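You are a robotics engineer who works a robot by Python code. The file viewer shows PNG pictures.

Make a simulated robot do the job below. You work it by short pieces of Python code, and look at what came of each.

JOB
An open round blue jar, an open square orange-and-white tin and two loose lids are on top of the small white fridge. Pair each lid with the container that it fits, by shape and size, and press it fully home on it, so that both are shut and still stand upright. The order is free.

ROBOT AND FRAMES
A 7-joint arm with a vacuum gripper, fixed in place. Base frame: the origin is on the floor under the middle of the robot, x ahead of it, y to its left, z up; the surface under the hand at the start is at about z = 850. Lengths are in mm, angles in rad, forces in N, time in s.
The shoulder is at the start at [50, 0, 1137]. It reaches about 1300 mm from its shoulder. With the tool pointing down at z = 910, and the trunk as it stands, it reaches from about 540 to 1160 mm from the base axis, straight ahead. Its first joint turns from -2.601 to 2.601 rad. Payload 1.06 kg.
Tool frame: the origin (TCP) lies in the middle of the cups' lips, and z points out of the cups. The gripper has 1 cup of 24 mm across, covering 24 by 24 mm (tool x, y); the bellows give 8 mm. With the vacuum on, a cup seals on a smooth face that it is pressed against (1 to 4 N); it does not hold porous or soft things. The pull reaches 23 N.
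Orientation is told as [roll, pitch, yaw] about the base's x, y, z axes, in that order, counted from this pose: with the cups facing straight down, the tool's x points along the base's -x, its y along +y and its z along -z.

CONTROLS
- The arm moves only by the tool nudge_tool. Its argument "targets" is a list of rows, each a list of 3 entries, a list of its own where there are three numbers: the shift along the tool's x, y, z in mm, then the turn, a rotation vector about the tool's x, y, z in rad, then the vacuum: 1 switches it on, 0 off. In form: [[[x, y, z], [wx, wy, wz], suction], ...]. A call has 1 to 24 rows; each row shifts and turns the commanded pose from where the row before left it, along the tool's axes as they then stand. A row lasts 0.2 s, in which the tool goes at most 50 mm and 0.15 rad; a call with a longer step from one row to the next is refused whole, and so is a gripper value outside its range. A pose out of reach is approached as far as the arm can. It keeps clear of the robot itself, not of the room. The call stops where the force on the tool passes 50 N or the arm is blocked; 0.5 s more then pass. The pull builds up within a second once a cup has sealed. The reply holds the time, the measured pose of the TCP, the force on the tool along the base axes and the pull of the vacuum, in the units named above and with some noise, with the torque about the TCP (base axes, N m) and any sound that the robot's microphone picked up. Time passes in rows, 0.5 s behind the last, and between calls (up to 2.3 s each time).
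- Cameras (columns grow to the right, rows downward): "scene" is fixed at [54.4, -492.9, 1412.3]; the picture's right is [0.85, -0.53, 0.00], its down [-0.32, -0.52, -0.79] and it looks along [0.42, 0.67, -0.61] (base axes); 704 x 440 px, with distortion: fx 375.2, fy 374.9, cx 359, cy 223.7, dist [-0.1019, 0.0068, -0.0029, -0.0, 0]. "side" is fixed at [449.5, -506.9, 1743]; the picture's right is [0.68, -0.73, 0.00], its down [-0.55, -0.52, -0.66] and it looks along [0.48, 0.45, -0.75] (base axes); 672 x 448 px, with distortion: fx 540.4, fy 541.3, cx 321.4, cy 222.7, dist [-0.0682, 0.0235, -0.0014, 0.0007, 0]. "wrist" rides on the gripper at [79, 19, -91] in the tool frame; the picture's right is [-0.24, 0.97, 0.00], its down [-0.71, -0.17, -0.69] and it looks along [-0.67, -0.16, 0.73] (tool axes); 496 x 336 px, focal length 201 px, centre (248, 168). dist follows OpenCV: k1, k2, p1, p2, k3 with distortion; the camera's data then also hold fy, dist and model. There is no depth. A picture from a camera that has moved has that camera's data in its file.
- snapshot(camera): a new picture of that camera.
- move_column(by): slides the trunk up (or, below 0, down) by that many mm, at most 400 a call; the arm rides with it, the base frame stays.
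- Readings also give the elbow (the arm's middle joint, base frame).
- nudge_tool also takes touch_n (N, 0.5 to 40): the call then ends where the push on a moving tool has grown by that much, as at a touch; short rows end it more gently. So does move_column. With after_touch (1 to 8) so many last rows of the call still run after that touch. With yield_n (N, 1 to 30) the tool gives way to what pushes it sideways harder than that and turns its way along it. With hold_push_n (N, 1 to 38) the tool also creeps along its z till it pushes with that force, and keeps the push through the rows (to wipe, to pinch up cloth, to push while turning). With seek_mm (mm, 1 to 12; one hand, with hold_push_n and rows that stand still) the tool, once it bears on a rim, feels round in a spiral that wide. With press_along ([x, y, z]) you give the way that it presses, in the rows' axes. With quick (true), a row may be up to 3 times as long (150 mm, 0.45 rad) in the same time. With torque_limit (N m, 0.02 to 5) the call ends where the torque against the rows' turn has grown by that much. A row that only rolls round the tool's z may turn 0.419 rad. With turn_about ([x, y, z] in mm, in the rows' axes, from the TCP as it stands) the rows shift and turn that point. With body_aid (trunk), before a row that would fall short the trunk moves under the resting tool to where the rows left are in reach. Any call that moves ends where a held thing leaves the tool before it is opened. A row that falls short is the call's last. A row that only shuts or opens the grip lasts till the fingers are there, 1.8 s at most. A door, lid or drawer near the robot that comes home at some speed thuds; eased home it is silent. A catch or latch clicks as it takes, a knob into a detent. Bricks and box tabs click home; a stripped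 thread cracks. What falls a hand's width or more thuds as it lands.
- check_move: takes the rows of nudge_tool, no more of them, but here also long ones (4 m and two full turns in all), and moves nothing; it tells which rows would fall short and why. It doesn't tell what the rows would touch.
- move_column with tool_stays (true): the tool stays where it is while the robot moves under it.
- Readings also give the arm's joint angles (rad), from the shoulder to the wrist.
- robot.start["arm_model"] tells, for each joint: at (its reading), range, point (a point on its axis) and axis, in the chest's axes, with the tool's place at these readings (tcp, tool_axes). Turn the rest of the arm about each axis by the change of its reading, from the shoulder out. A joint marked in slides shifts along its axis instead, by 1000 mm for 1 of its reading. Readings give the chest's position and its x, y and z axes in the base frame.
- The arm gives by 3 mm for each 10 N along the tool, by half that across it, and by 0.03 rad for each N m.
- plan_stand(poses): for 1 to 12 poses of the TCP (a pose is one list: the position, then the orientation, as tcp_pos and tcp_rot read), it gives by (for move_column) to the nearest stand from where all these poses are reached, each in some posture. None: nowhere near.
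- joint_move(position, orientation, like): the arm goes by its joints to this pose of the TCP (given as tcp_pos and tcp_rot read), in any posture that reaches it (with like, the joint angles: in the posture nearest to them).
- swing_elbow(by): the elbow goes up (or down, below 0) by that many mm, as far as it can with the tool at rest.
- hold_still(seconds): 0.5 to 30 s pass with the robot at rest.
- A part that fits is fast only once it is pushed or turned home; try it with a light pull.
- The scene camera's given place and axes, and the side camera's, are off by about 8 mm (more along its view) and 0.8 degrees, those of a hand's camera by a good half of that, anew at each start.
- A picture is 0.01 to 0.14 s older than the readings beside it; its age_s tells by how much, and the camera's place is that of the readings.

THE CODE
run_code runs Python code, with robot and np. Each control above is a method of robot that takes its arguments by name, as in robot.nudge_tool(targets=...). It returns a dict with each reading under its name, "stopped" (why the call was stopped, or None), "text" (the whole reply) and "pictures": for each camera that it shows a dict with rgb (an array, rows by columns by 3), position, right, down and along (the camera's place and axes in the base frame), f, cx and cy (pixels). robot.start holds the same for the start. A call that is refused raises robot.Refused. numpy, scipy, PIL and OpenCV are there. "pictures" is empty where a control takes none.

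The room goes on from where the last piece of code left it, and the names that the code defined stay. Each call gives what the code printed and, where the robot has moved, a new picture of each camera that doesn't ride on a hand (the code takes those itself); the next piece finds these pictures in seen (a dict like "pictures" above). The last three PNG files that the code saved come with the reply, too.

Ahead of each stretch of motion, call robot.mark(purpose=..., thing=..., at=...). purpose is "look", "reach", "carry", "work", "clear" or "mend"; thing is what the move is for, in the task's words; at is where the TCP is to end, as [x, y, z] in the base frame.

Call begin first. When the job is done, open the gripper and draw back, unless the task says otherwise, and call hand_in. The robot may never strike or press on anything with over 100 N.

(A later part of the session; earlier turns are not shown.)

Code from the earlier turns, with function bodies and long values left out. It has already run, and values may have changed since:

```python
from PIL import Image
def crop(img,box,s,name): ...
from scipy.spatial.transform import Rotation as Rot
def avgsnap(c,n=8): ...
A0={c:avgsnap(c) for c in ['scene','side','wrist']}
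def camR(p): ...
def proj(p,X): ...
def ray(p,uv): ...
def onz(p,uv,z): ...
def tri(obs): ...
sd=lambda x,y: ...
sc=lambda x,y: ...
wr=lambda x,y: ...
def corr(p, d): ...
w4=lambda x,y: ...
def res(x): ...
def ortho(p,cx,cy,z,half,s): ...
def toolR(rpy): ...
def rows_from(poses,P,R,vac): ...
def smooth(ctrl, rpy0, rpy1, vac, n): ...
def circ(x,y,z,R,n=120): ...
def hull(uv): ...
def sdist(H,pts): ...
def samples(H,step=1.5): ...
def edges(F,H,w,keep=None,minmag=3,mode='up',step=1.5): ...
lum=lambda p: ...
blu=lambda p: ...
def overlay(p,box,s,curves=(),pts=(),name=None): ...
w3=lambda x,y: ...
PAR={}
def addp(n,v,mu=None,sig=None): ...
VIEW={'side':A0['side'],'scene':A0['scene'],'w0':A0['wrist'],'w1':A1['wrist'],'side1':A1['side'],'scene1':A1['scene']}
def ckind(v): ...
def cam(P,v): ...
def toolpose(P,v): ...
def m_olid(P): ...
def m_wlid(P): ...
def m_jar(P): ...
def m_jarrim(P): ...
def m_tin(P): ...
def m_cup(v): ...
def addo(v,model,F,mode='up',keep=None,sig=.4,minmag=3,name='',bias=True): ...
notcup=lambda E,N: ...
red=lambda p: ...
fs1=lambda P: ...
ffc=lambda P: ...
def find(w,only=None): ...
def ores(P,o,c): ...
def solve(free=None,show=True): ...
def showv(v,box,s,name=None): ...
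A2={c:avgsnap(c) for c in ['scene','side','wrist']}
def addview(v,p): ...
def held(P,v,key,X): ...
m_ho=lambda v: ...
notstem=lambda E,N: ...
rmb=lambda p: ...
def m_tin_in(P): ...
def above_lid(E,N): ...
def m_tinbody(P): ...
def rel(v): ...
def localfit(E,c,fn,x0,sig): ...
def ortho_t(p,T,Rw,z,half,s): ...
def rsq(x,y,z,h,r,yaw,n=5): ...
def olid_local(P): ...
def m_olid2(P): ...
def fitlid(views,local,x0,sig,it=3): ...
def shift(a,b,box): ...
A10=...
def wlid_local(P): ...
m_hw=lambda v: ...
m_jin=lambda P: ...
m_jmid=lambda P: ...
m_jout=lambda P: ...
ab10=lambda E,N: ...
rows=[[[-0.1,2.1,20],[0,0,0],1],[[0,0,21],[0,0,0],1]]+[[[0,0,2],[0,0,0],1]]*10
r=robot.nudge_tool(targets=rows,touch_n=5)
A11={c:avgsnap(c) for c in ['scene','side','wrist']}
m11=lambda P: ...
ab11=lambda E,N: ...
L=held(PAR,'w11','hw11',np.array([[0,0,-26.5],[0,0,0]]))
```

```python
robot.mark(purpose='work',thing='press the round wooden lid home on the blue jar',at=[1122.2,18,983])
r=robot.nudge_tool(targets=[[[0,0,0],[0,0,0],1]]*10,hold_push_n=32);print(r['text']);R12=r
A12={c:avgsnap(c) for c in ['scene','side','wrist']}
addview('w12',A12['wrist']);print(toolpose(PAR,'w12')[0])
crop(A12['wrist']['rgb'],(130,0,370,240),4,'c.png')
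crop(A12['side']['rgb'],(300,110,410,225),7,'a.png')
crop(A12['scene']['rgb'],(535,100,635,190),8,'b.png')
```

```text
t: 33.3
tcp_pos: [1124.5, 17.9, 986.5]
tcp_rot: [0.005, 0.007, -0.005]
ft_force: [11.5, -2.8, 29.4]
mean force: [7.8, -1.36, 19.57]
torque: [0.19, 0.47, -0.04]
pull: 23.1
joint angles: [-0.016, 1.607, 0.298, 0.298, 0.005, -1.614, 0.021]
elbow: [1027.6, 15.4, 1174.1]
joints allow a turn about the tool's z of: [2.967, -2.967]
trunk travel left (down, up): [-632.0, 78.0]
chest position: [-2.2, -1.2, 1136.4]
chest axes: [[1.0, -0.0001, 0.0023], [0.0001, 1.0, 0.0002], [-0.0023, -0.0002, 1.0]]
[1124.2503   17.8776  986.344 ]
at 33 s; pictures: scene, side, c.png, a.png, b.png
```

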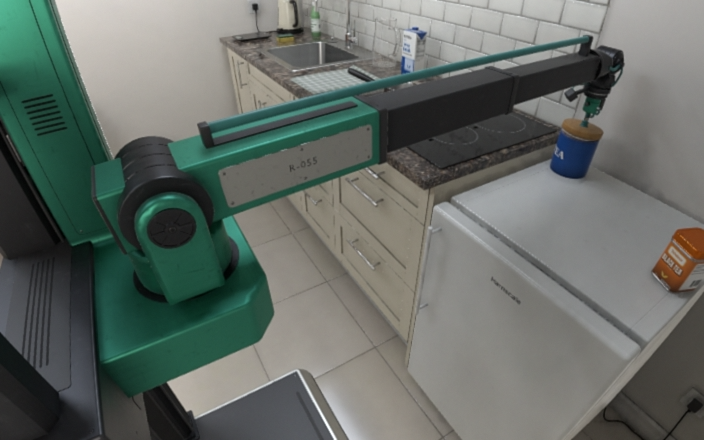

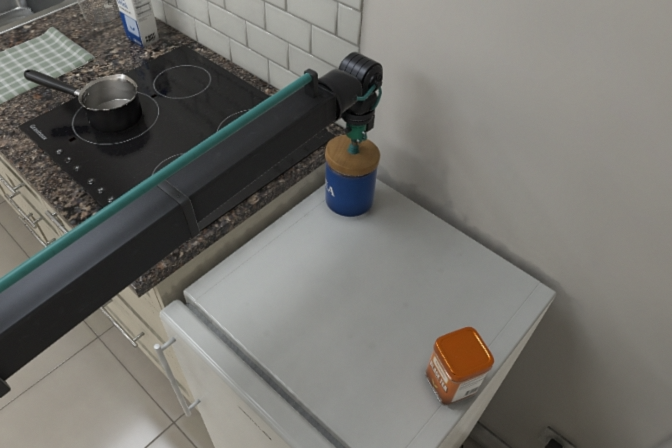

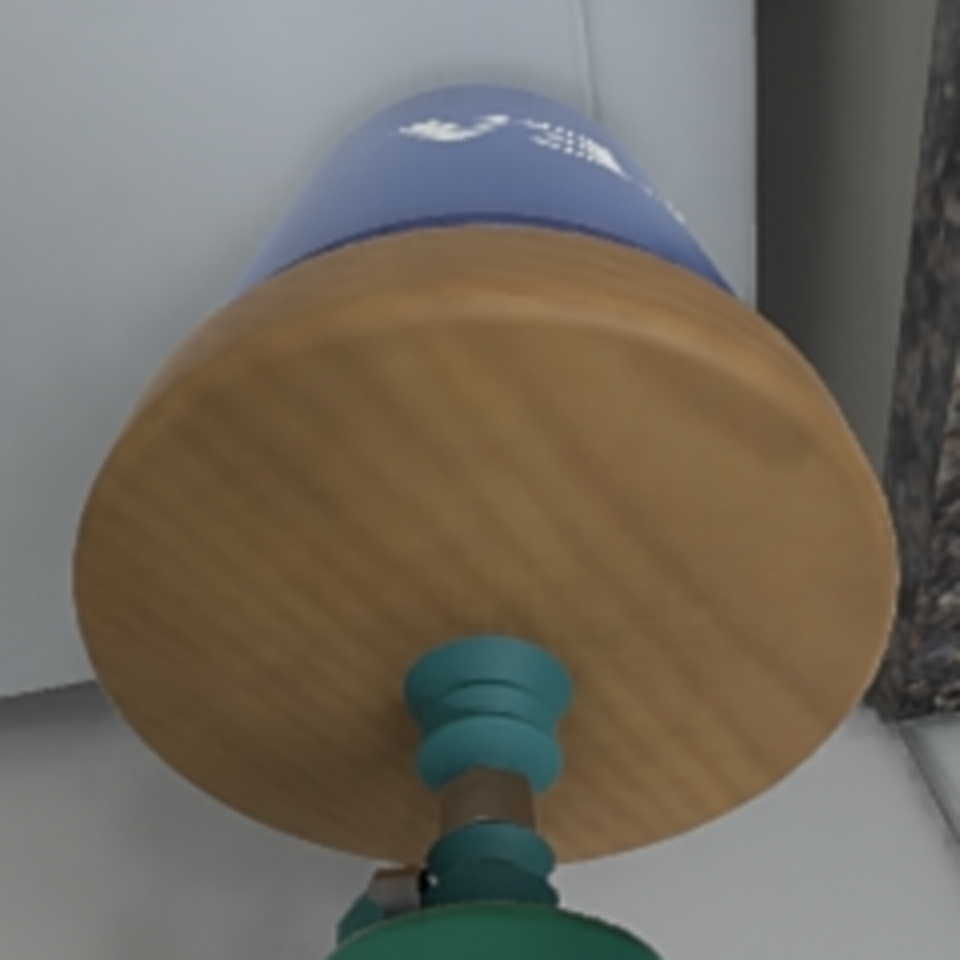

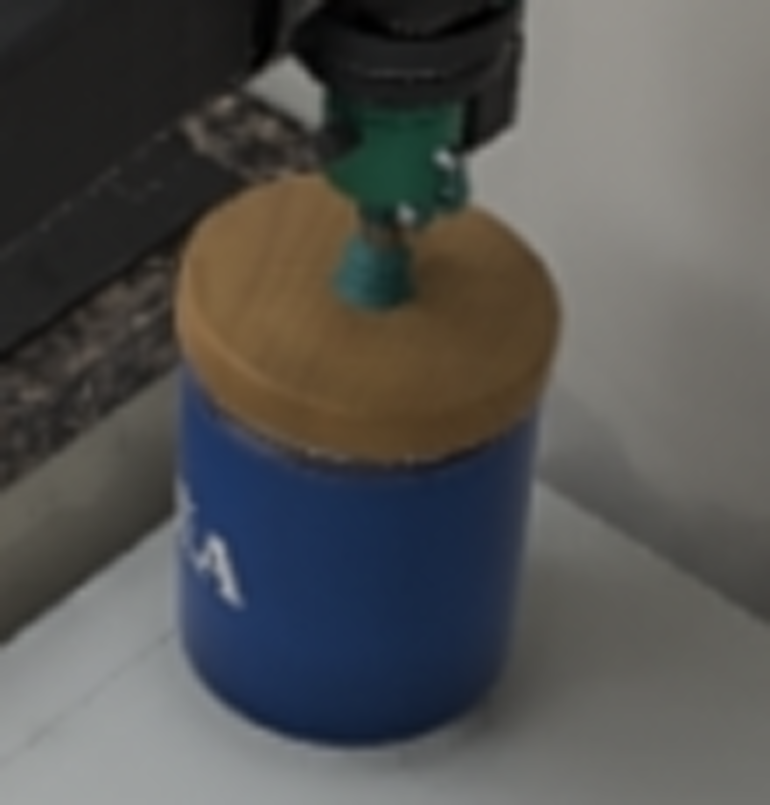

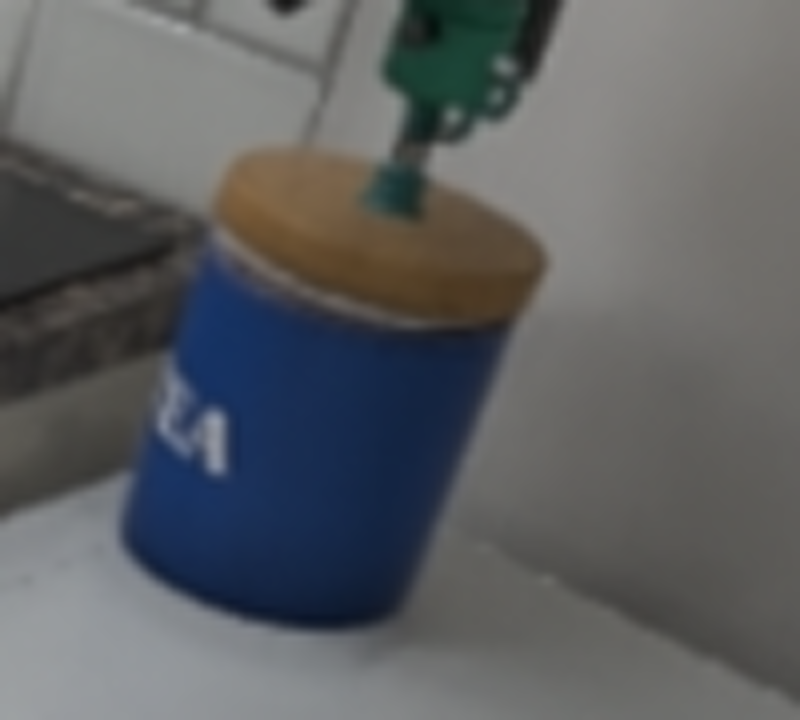

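```python
def lidpose(A,v,x0):
    vs=[(cam(PAR,v),blu(A['wrist']),lambda E,N:notstem(E,N)&((E[:,0]<300)|(E[:,1]>185))&~((E[:,1]>205)&(E[:,0]>212)&(E[:,0]<275)),4),
        (cam(PAR,v),-red(A['wrist']),lambda E,N:(E[:,0]>322)&(E[:,1]<150),4),
        (cam(PAR,'side'),blu(A['side']),lambda E,N:((E[:,0]>370)&(E[:,1]<166)),1.5),
        (cam(PAR,'side'),-red(A['side']),lambda E,N:((E[:,0]<329)&(E[:,1]<158)),1.5),
        (cam(PAR,'scene'),blu(A['scene']),lambda E,N:(N[:,1]<.5)&(abs(E[:,0]-585)>5)&~((E[:,0]<565)&(E[:,1]>125)),1.5)]
    x,n=fitlid(vs,wlid_local(PAR),np.array(x0,float),np.array([4,4,4,.08,.08,.001]),it=5)
    X=x[:3]+wlid_local(PAR)@Rot.from_euler('xyz',x[3:]).as_matrix().T
    overlay(A['wrist'],(130,0,370,240),4,[hull(proj(cam(PAR,v),X)),hull(proj(cam(PAR,v),m_jout(PAR)))],name='c.png')
    overlay(A['scene'],(535,100,635,190),8,[hull(proj(cam(PAR,'scene'),X)),hull(proj(cam(PAR,'scene'),m_jar(PAR)))],name='b.png')
    print(x,n,'plug',x[:3]+Rot.from_euler('xyz',x[3:]).apply([0,0,-26.5]))
    return x
lidpose(A12,'w12',[1123,17.5,994,.02,.07,0])
print(shift(A11['scene'],A12['scene'],(550,146,590,180)),shift(A11['side'],A12['side'],(324,183,378,218)))
for c in('scene','side'):print(proj(cam(PAR,c),np.array([1121,17,900])+np.eye(3))-proj(cam(PAR,c),[1121,17,900]))
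```

```text
[1121.6857   17.9615  995.2448    0.0185    0.0738   -0.0001] [245, 53, 19, 14, 31] plug [1119.7321   18.4519  968.8215]
(0.9980563874799083, array([-0.1456, -0.0209])) (0.9960154862835446, array([-0.2079,  0.0762]))
[[ 0.1884 -0.0757]
 [-0.2861 -0.1383]
 [ 0.1077 -0.2973]]
[[ 0.2964 -0.2313]
 [-0.341  -0.2211]
 [ 0.0233 -0.322 ]]
at 33 s; pictures: c.png, b.png
```

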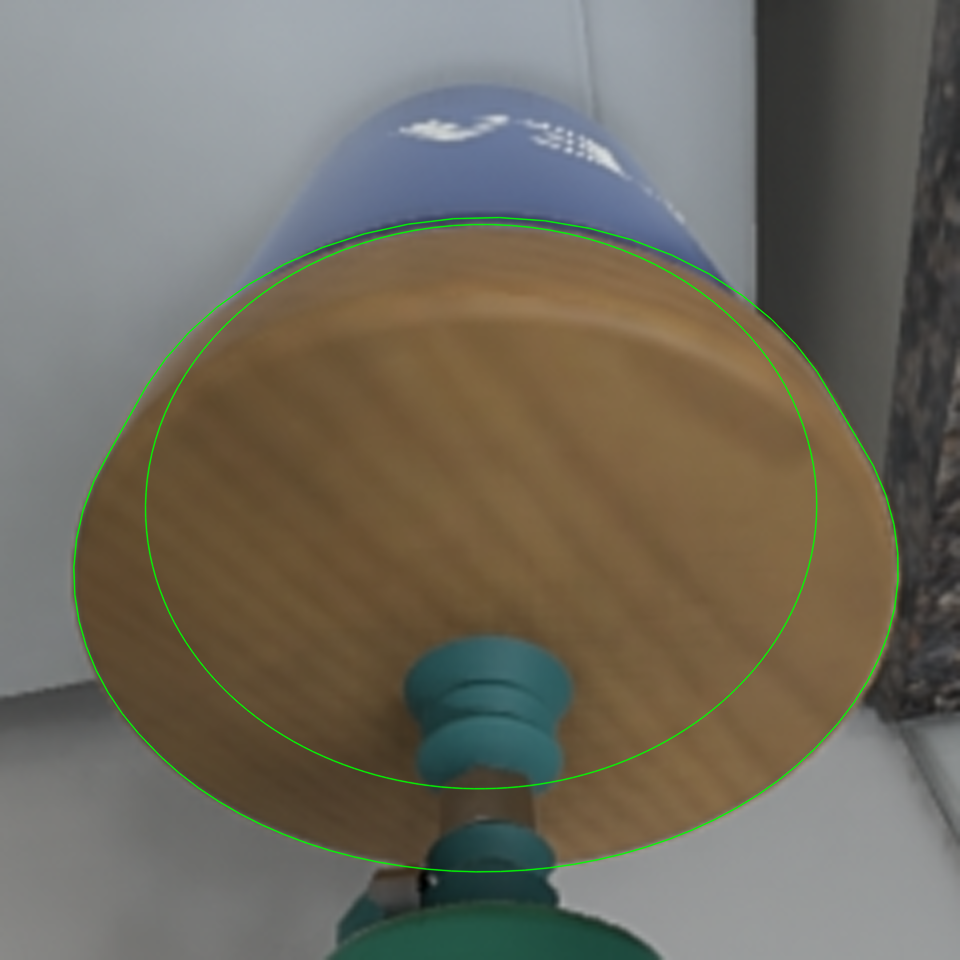

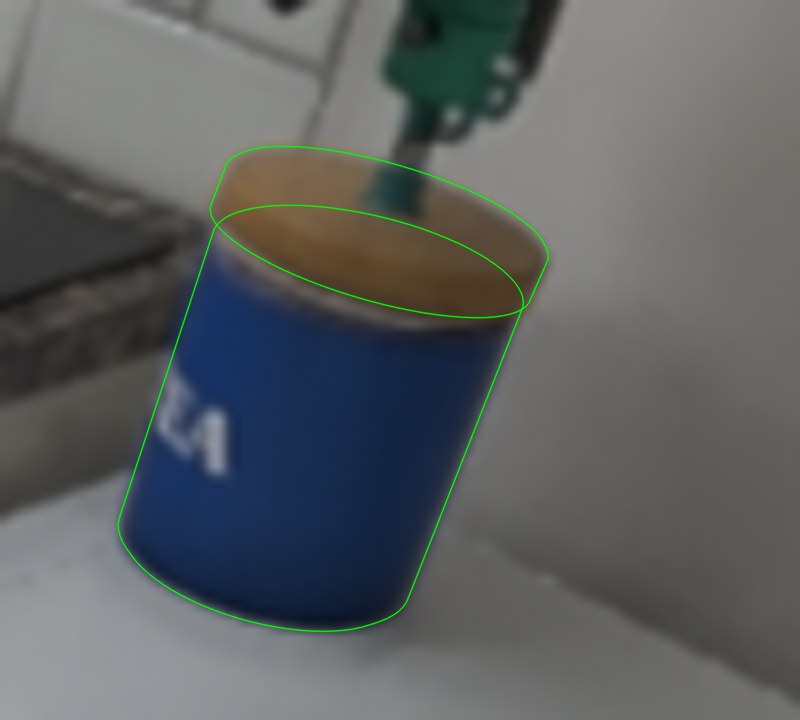

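```python
robot.mark(purpose='mend',thing='ease the cocked round wooden lid into the blue jar',at=[1123.5,17.5,983])
rows=[[[-0.4,-0.13,0],[0,0,0],1]]*4+[[[0,0,0],[0,0,0],1]]*4
r=robot.nudge_tool(targets=rows,hold_push_n=28);print(r['text']);R13=r
A13={c:avgsnap(c) for c in ['scene','side','wrist']}
addview('w13',A13['wrist']);print(toolpose(PAR,'w13')[0])
crop(A13['wrist']['rgb'],(130,0,370,240),4,'c.png')
crop(A13['side']['rgb'],(300,110,410,225),7,'a.png')
crop(A13['scene']['rgb'],(535,100,635,190),8,'b.png')
```

```text
t: 35.2
tcp_pos: [1125.3, 17.4, 986.3]
tcp_rot: [0.005, 0.005, -0.005]
ft_force: [9.2, -3.1, 28.9]
mean force: [9.81, -1.91, 26.93]
torque: [0.21, 0.42, -0.02]
pull: 23.0
joint angles: [-0.016, 1.607, 0.3, 0.3, 0.005, -1.614, 0.021]
elbow: [1030.8, 14.4, 1174.9]
joints allow a turn about the tool's z of: [2.967, -2.967]
trunk travel left (down, up): [-632.0, 78.0]
chest position: [-2.1, -1.2, 1136.3]
chest axes: [[1.0, 0.0, 0.0022], [0.0, 1.0, 0.0002], [-0.0022, -0.0002, 1.0]]
[1125.8012   17.4863  984.1658]
at 35 s; pictures: scene, side, c.png, a.png, b.png
```

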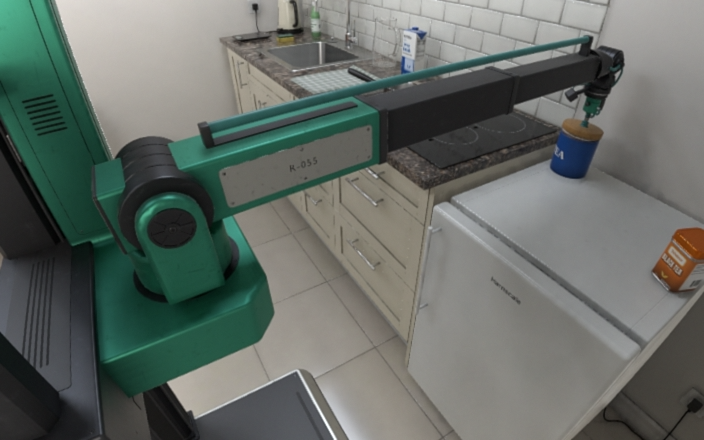

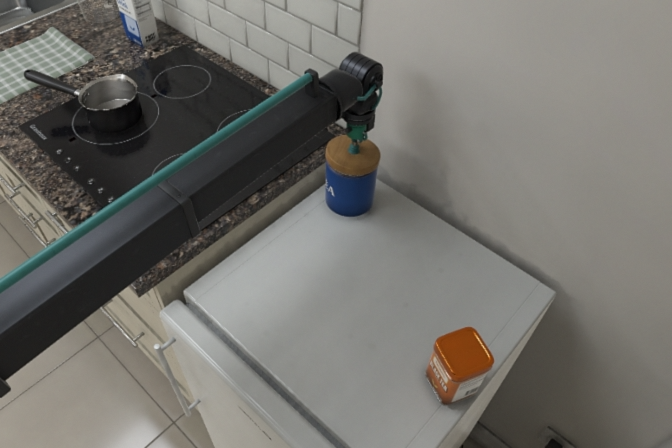

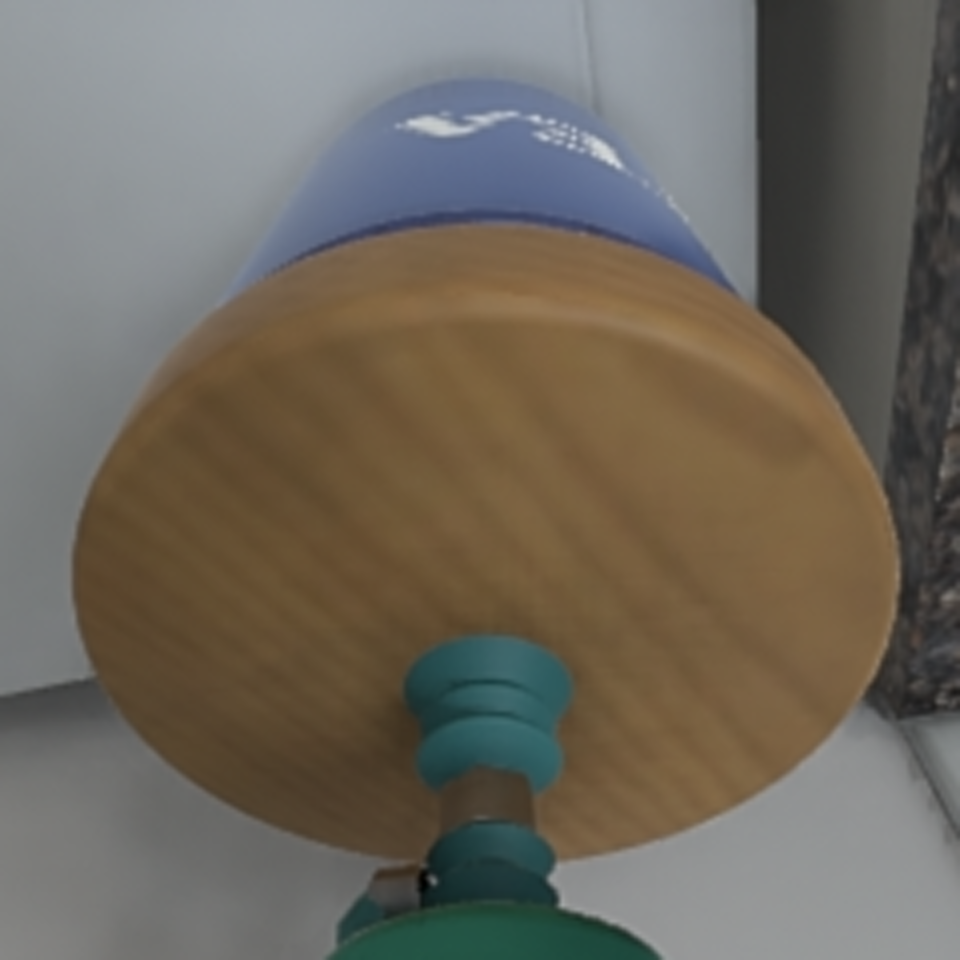

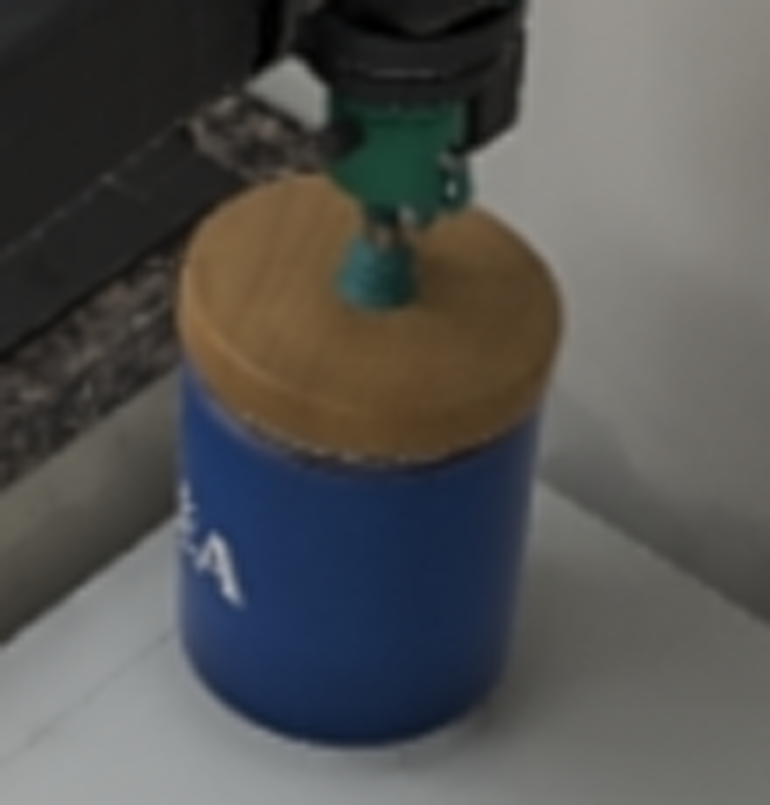

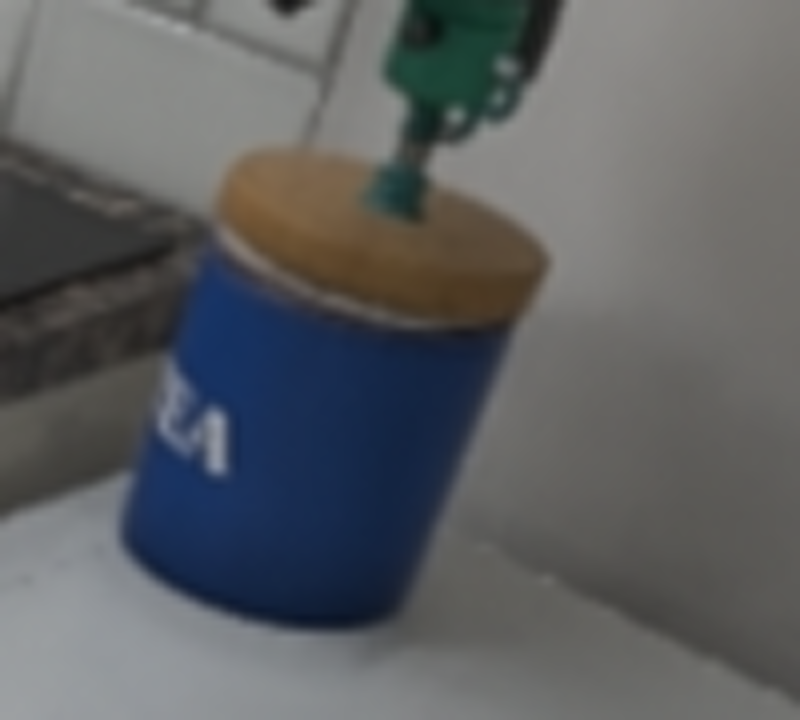

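```python
def lidpose(A,v,x0,show=True):
    cw=cam(PAR,v)
    vs=[(cw,blu(A['wrist']),lambda E,N:notstem(E,N)&((E[:,0]<185)|(E[:,1]>185))&~((E[:,1]>205)&(E[:,0]>212)&(E[:,0]<275)),4),
        (cw,-red(A['wrist']),lambda E,N:((E[:,0]>322)&(E[:,1]<150))|((E[:,0]>200)&(E[:,0]<305)&(E[:,1]<100)),4),
        (cam(PAR,'side'),blu(A['side']),lambda E,N:((E[:,0]>370)&(E[:,1]<166)),1.5),
        (cam(PAR,'side'),-red(A['side']),lambda E,N:((E[:,0]<329)&(E[:,1]<158)),1.5),
        (cam(PAR,'scene'),blu(A['scene']),lambda E,N:(N[:,1]<.5)&(abs(E[:,0]-585)>5)&~((E[:,0]<565)&(E[:,1]>125)),1.5)]
    for nm,vv in(('wrist',vs[:2]),('fixed',vs[2:]),('all',vs)):
        x,n=fitlid(vv,wlid_local(PAR),np.array(x0,float),np.array([4,4,4,.08,.08,.001]),it=5)
        print(v,nm,x,n,'plug',x[:3]+Rot.from_euler('xyz',x[3:]).apply([0,0,-26.5]))
    X=x[:3]+wlid_local(PAR)@Rot.from_euler('xyz',x[3:]).as_matrix().T
    if show: overlay(A['wrist'],(130,0,370,240),5,[hull(proj(cw,X)),hull(proj(cw,m_jout(PAR)))],name='c.png')
    return x
lidpose(A11,'w11',[1121.5,17.5,998,0,0,0])
lidpose(A12,'w12',[1123,17.5,994,.02,.07,0]);lidpose(A13,'w13',[1124,17.5,994,.02,.07,0])
jl=m_jar(PAR)-[*PAR['jar'][:2],PAR['zf'][0]]
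def jarpose(A):
    vs=[(cam(PAR,'side'),red(A['side']),lambda E,N:(E[:,1]>196)|((E[:,0]>370)&(E[:,1]>171)),1.5),
        (cam(PAR,'scene'),red(A['scene']),lambda E,N:(E[:,1]>161)|((E[:,0]>585)&(E[:,1]>143)),1.5)]
    x,n=fitlid(vs,jl,np.r_[PAR['jar'][:2],PAR['zf'],0,0,0],np.array([3,3,.3,.02,.02,.001]))
    return x,x[:3]+Rot.from_euler('xyz',x[3:]).apply([0,0,123.5])
for A in(A10,A11,A12,A13):
    print(jarpose(A))
    print('   ',shift(A10['scene'],A['scene'],(553,147,567,162))[1],shift(A10['scene'],A['scene'],(548,164,590,181))[1],shift(A10['side'],A['side'],(325,183,338,199))[1],shift(A10['side'],A['side'],(323,200,378,219))[1])
Image.fromarray(np.hstack([overlay(A['scene'],(545,110,610,185),8) for A in(A11,A12,A13)])).save('b.png')
```

```text
w11 wrist [1121.0923   18.0925  997.8501   -0.0015    0.0018    0.0001] [146, 122] plug [1121.0452   18.0527  971.3502]
w11 fixed [1122.2467   18.5283  997.8647   -0.0056    0.0141    0.    ] [20, 14, 32] plug [1121.8726   18.3788  971.3678]
w11 all [1121.0951   18.0902  997.842    -0.0017    0.0015    0.0001] [146, 122, 20, 13, 32] plug [1121.0562   18.0441  971.342 ]
w12 wrist [1122.1413   17.8216  995.7633    0.0271    0.0943    0.    ] [166, 126] plug [1119.6478   18.5394  969.3907]
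w12 fixed [1123.0249   17.959   994.1171    0.0291    0.0959   -0.    ] [20, 13, 30] plug [1120.4892   18.7291  967.7499]
w12 all [1122.1465   17.8148  995.7434    0.027     0.0945    0.    ] [166, 126, 20, 13, 30] plug [1119.6465   18.5307  969.3713]
w13 wrist [1123.4932   17.4518  993.56      0.0297    0.1015   -0.    ] [164, 126] plug [1120.8087   18.2399  967.2081]
w13 fixed [1123.802    17.6388  993.9868    0.0287    0.1063   -0.    ] [20, 13, 30] plug [1120.992    18.3996  967.6472]
w13 all [1123.493    17.4506  993.563     0.0299    0.1015   -0.    ] [164, 126, 20, 13, 30] plug [1120.8089   18.2423  967.2112]
(array([1120.8009,   17.1012,  849.4351,   -0.0032,    0.0094,    0.    ]), array([1121.961 ,   17.4908,  972.929 ]))
    [0. 0.] [0. 0.] [0. 0.] [0. 0.]
(array([1120.8788,   17.0568,  849.4139,   -0.0033,    0.0082,    0.    ]), array([1121.8864,   17.4611,  972.9091]))
    [-0.0055  0.0035] [-0.0005  0.0073] [-0.0106 -0.0058] [0.0044 0.0259]
(array([1120.6218,   17.0635,  849.4283,   -0.0072,    0.0075,    0.    ]), array([1121.5502,   17.9551,  972.9216]))
    [-0.189  0.055] [-0.0378  0.0261] [-0.2256  0.331 ] [-0.0625  0.0414]
(array([1120.4525,   17.0037,  849.4092,   -0.0032,    0.0093,    0.    ]), array([1121.5956,   17.4038,  972.9032]))
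    [-0.1142 -0.0115] [-0.0461  0.0543] [-0.126   0.1249] [-0.0909  0.1051]
at 35 s; pictures: c.png, b.png
```

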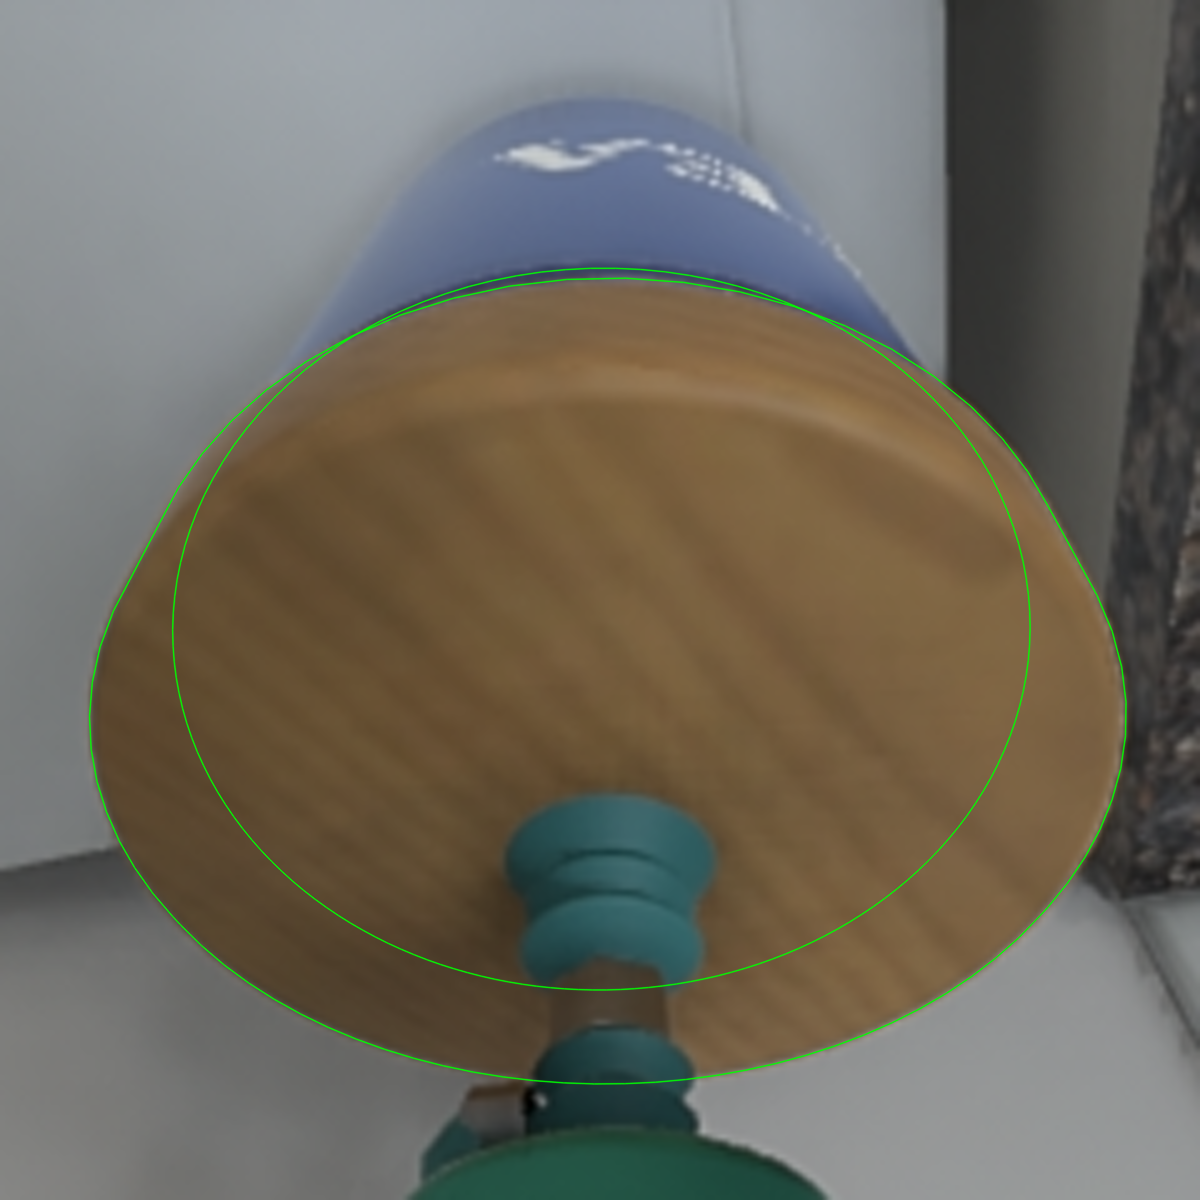

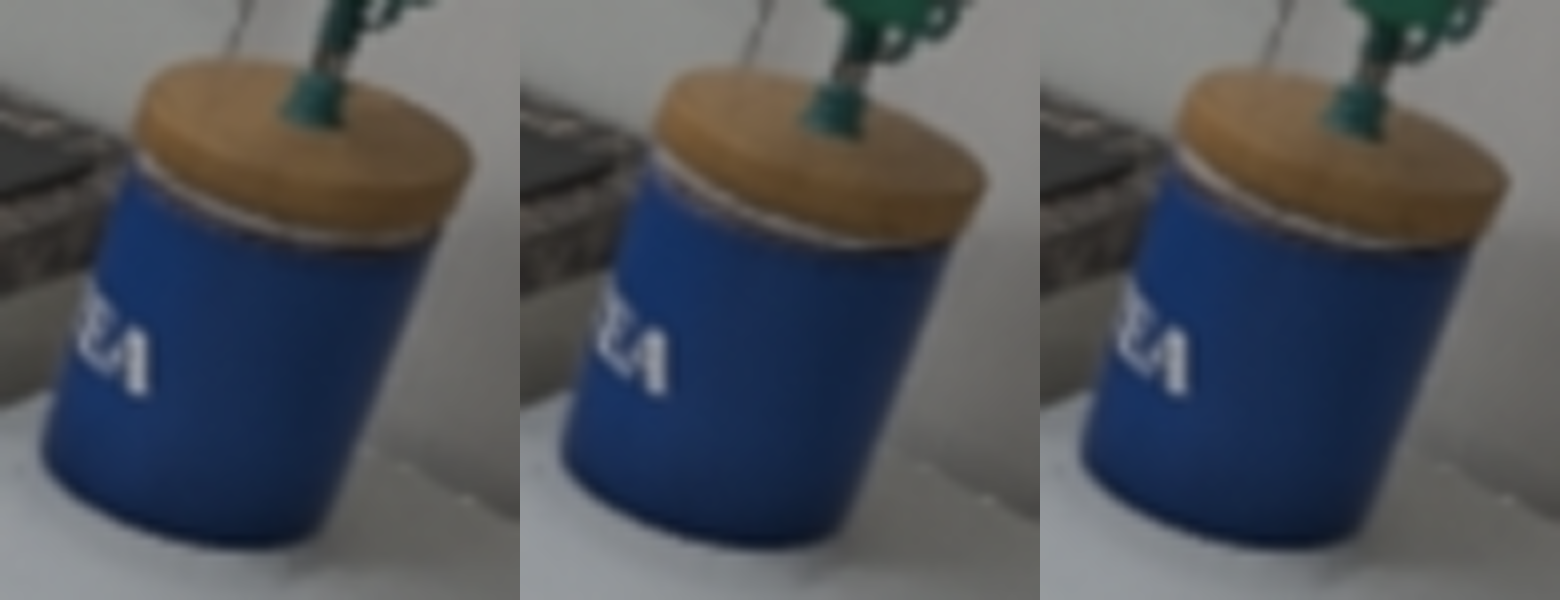

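```python
robot.mark(purpose='mend',thing='let the round wooden lid level and slip into the blue jar',at=[1123.5,17.2,984])
rows=[[[0,-0.2,0],[0,0,0],1]]*4+[[[0,0,0],[0,0,0],1]]*8
r=robot.nudge_tool(targets=rows,hold_push_n=6);print(r['text']);R14=r
A14={c:avgsnap(c) for c in ['scene','side','wrist']}
addview('w14',A14['wrist']);T=toolpose(PAR,'w14')[0];print(T)
crop(A14['wrist']['rgb'],(130,0,370,240),4,'c.png')
crop(A14['side']['rgb'],(300,110,410,225),7,'a.png')
crop(A14['scene']['rgb'],(535,100,635,190),8,'b.png')
```

```text
t: 37.8
tcp_pos: [1124.5, 17.7, 987.7]
tcp_rot: [0.003, 0.007, -0.005]
ft_force: [4.8, 0.7, 5.8]
mean force: [4.24, 0.4, 5.63]
torque: [0.13, 0.2, -0.02]
pull: 23.3
joint angles: [-0.016, 1.611, 0.298, 0.298, 0.003, -1.616, 0.021]
elbow: [1027.3, 16.0, 1176.1]
joints allow a turn about the tool's z of: [2.967, -2.967]
trunk travel left (down, up): [-632.0, 78.0]
chest position: [-0.2, -1.0, 1136.3]
chest axes: [[1.0, 0.0, 0.0003], [0.0, 1.0, -0.0001], [-0.0003, 0.0001, 1.0]]
[1124.3973   17.6366  987.    ]
at 38 s; pictures: scene, side, c.png, a.png, b.png
```

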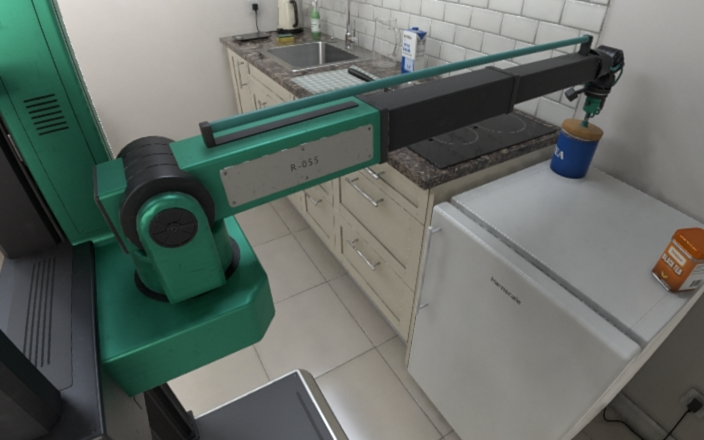

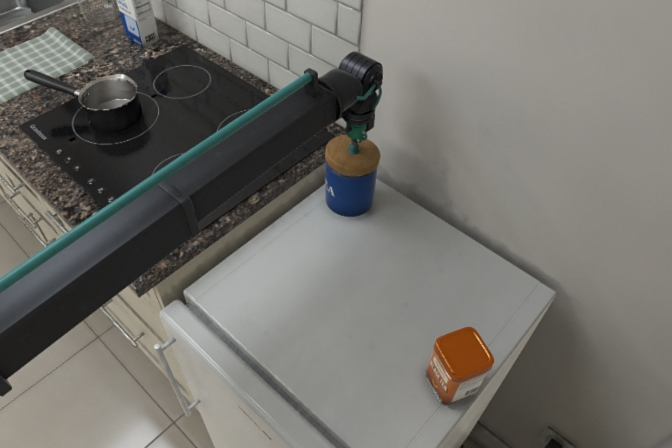

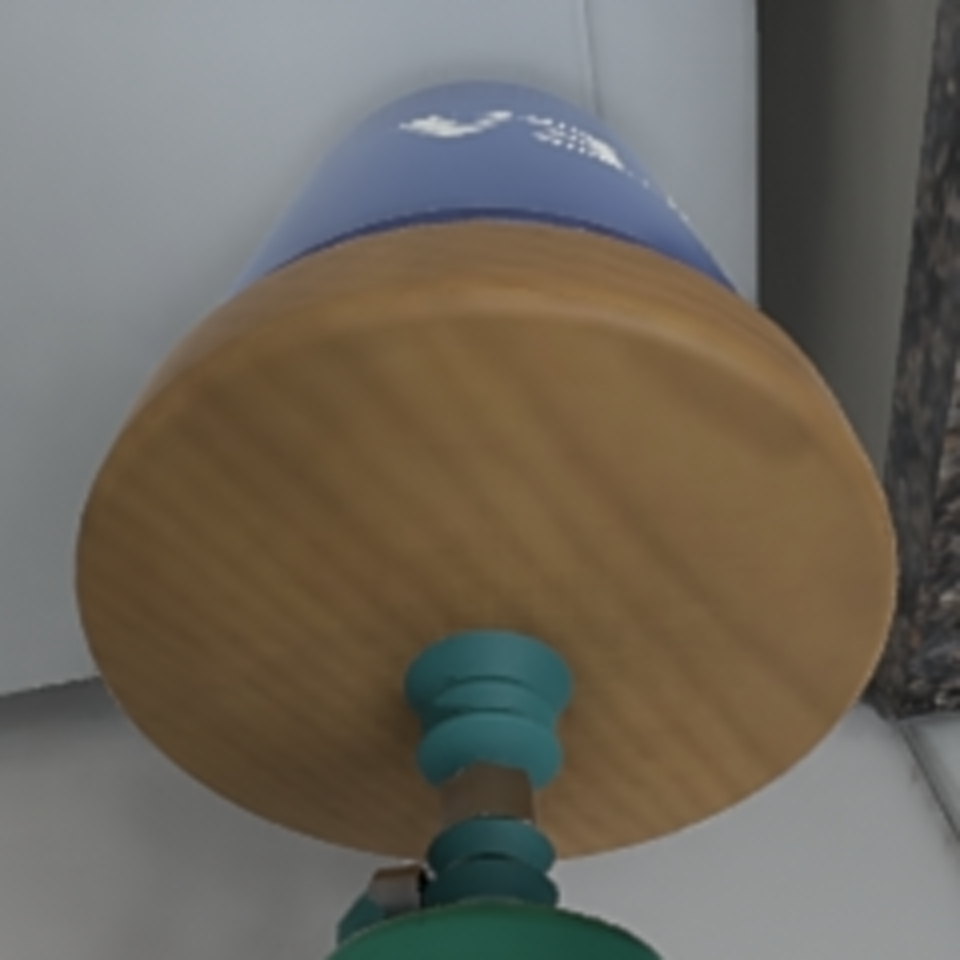

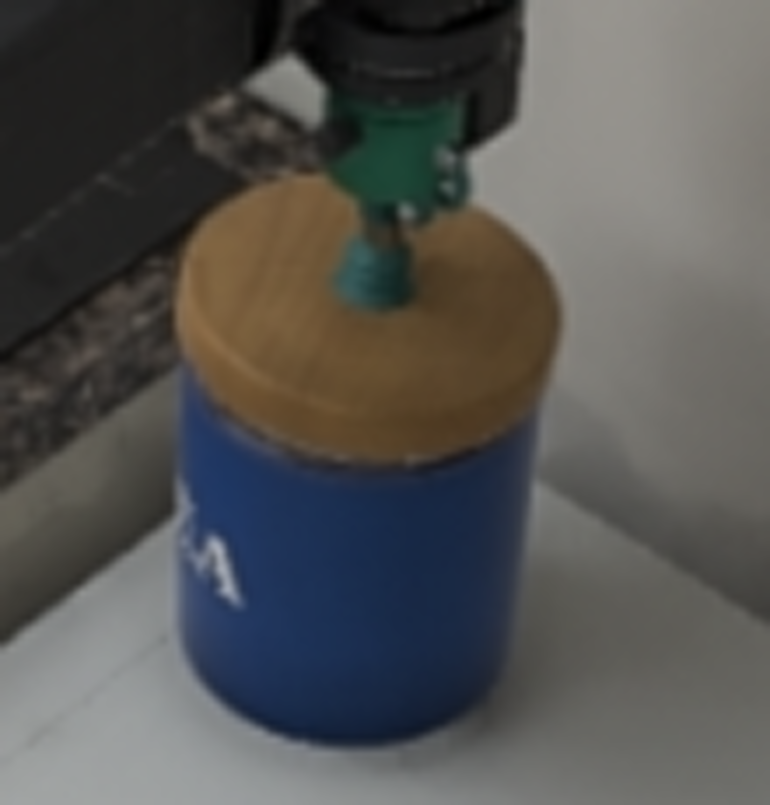

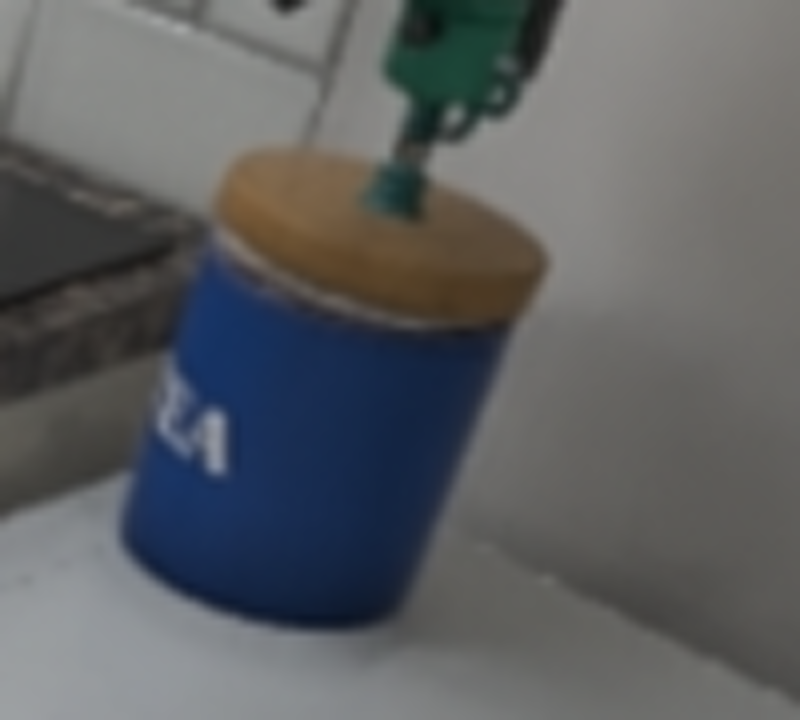

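```python
lidpose(A14,'w14',[1123,17.5,994,.02,.09,0])
for A in(A14,):
    print(jarpose(A))
    print('   ',shift(A10['scene'],A['scene'],(553,147,567,162))[1],shift(A10['scene'],A['scene'],(548,164,590,181))[1],shift(A10['side'],A['side'],(325,183,338,199))[1],shift(A10['side'],A['side'],(323,200,378,219))[1])
im=np.clip(A2['wrist']['f32']*1.8,0,255).astype(np.uint8)
crop(im,(0,135,110,260),9,'a.png')
crop(A10['scene']['rgb'],(560,95,618,148),20,'b.png')
```

```text
w14 wrist [1122.0832   17.6391  995.5918    0.0309    0.0968    0.0001] [163, 126] plug [1119.5234   18.4577  969.2284]
w14 fixed [1123.0068   17.6615  994.1218    0.0314    0.098    -0.    ] [20, 13, 30] plug [1120.4143   18.4924  967.762 ]
w14 all [1122.0884   17.6348  995.5793    0.0307    0.0969    0.0001] [164, 127, 20, 13, 30] plug [1119.5258   18.4491  969.216 ]
(array([1120.4147,   17.1021,  849.4208,   -0.0042,    0.0071,    0.    ]), array([1121.2868,   17.6224,  972.9167]))
    [-0.2076  0.0352] [-0.0659  0.0527] [-0.2871  0.3023] [-0.1575  0.1457]
at 38 s; pictures: c.png, a.png, b.png
```

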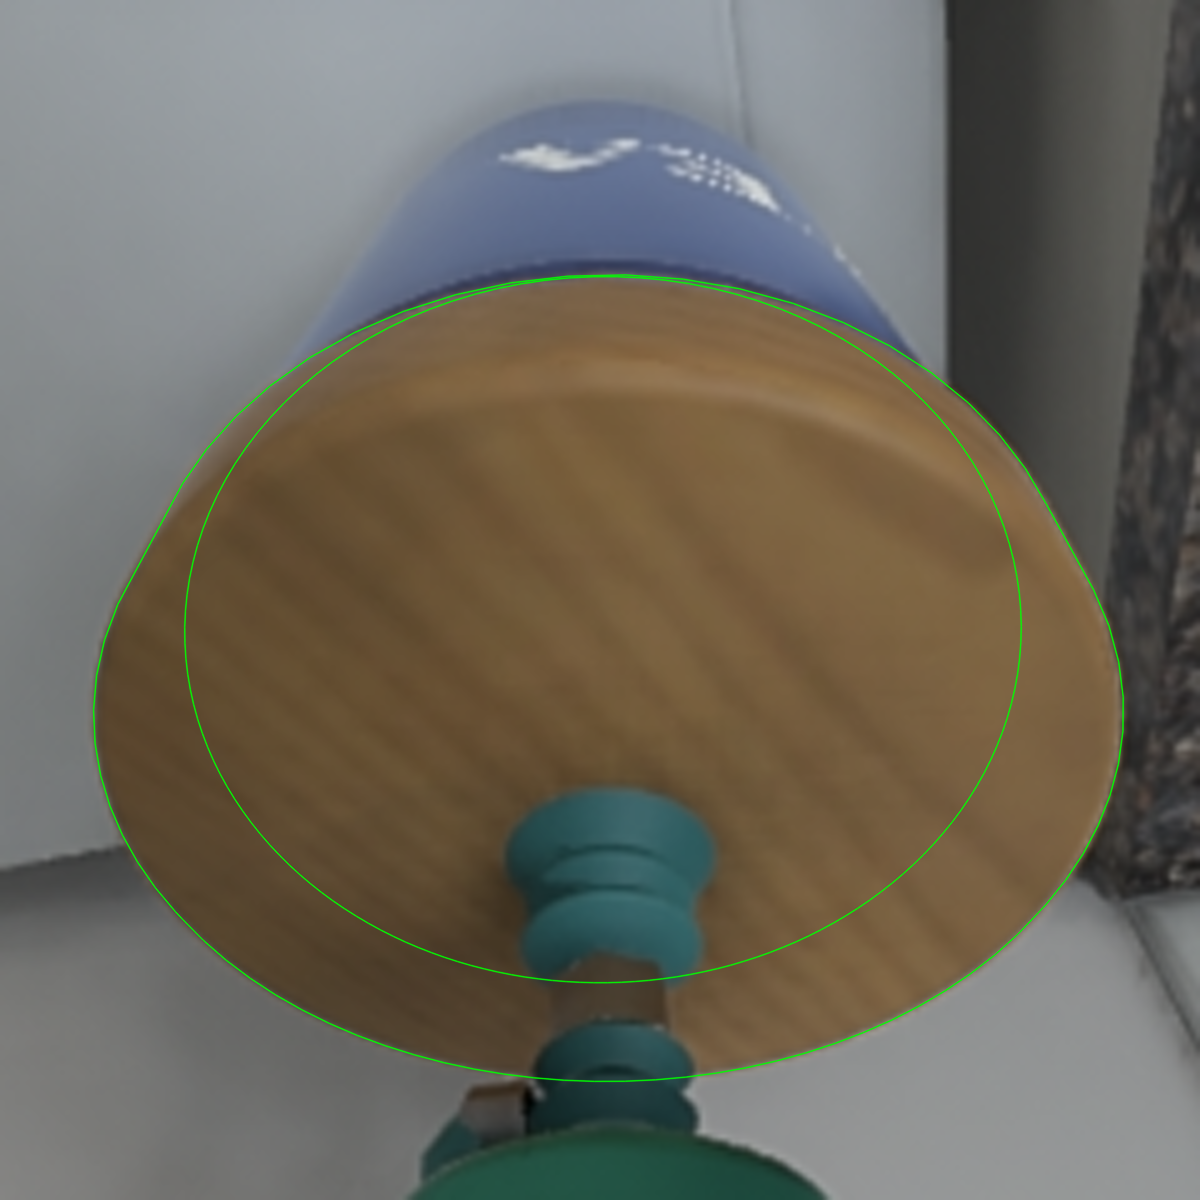

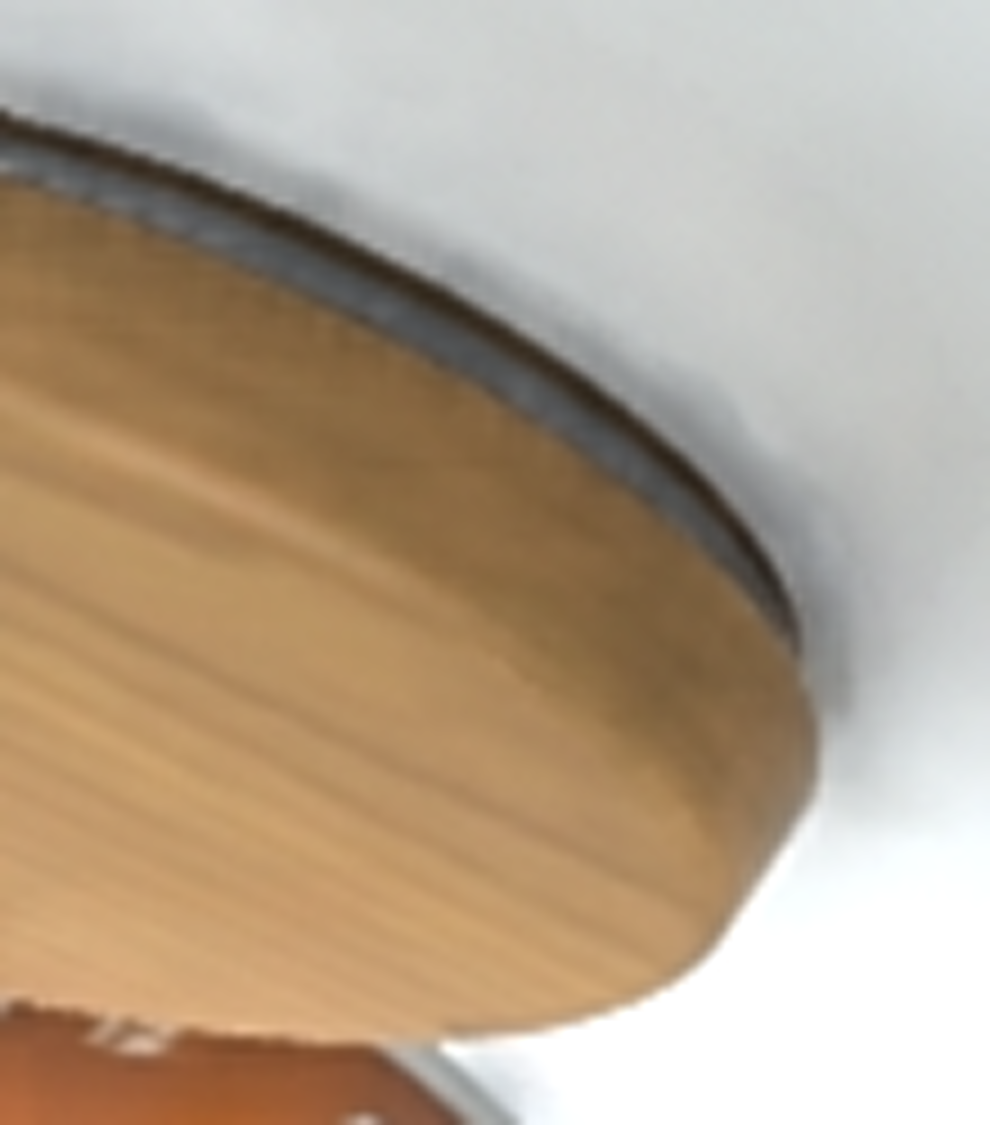

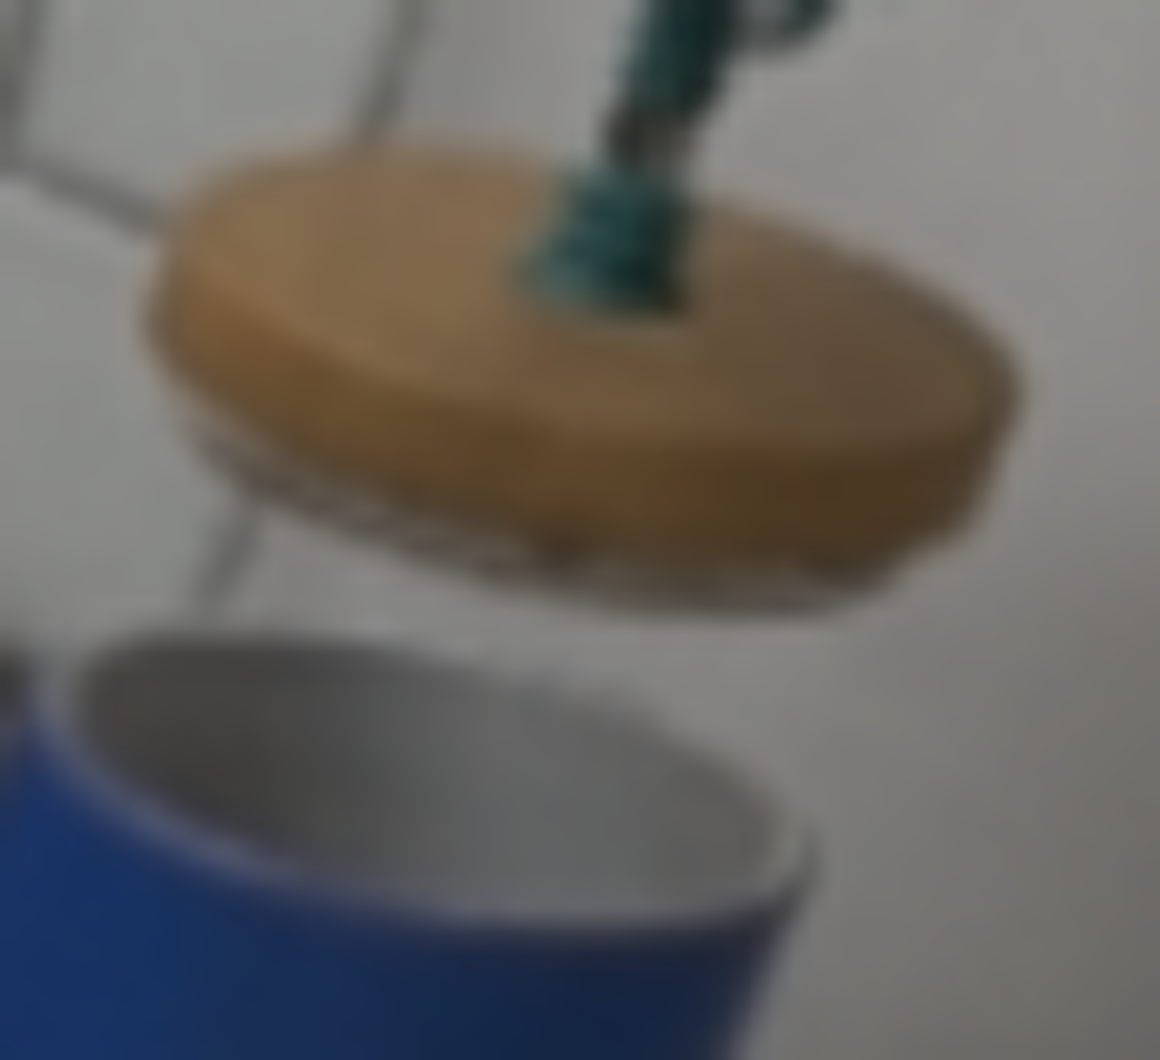

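```python
robot.mark(purpose='mend',thing='unload the round wooden lid so that it levels in the blue jar',at=[1124,17.2,990])
rows=[[[0,0,-1.05],[0,0,0],1]]*4+[[[0,0,0],[0,0,0],1]]*3
r=robot.nudge_tool(targets=rows);print(r['text']);R15=r
A15={c:avgsnap(c) for c in ['scene','side','wrist']}
addview('w15',A15['wrist']);T=toolpose(PAR,'w15')[0];print(T)
crop(A15['wrist']['rgb'],(130,0,370,240),4,'c.png')
crop(A15['side']['rgb'],(300,110,410,225),7,'a.png')
crop(A15['scene']['rgb'],(535,100,635,190),8,'b.png')
```

```text
t: 39.3
tcp_pos: [1122.8, 17.9, 989.6]
tcp_rot: [-0.001, 0.003, -0.003]
ft_force: [3.9, -0.6, -0.4]
mean force: [2.8, -0.15, 0.29]
torque: [0.05, -0.01, -0.01]
pull: 22.4
joint angles: [-0.016, 1.613, 0.297, 0.297, 0.0, -1.614, 0.021]
elbow: [1025.0, 19.4, 1175.2]
joints allow a turn about the tool's z of: [2.967, -2.967]
trunk travel left (down, up): [-632.0, 78.0]
chest position: [0.2, -1.1, 1136.3]
chest axes: [[1.0, 0.0, -0.0001], [0.0, 1.0, 0.0], [0.0001, 0.0, 1.0]]
[1122.9424   18.6293  988.3019]
at 39 s; pictures: scene, side, c.png, a.png, b.png
```

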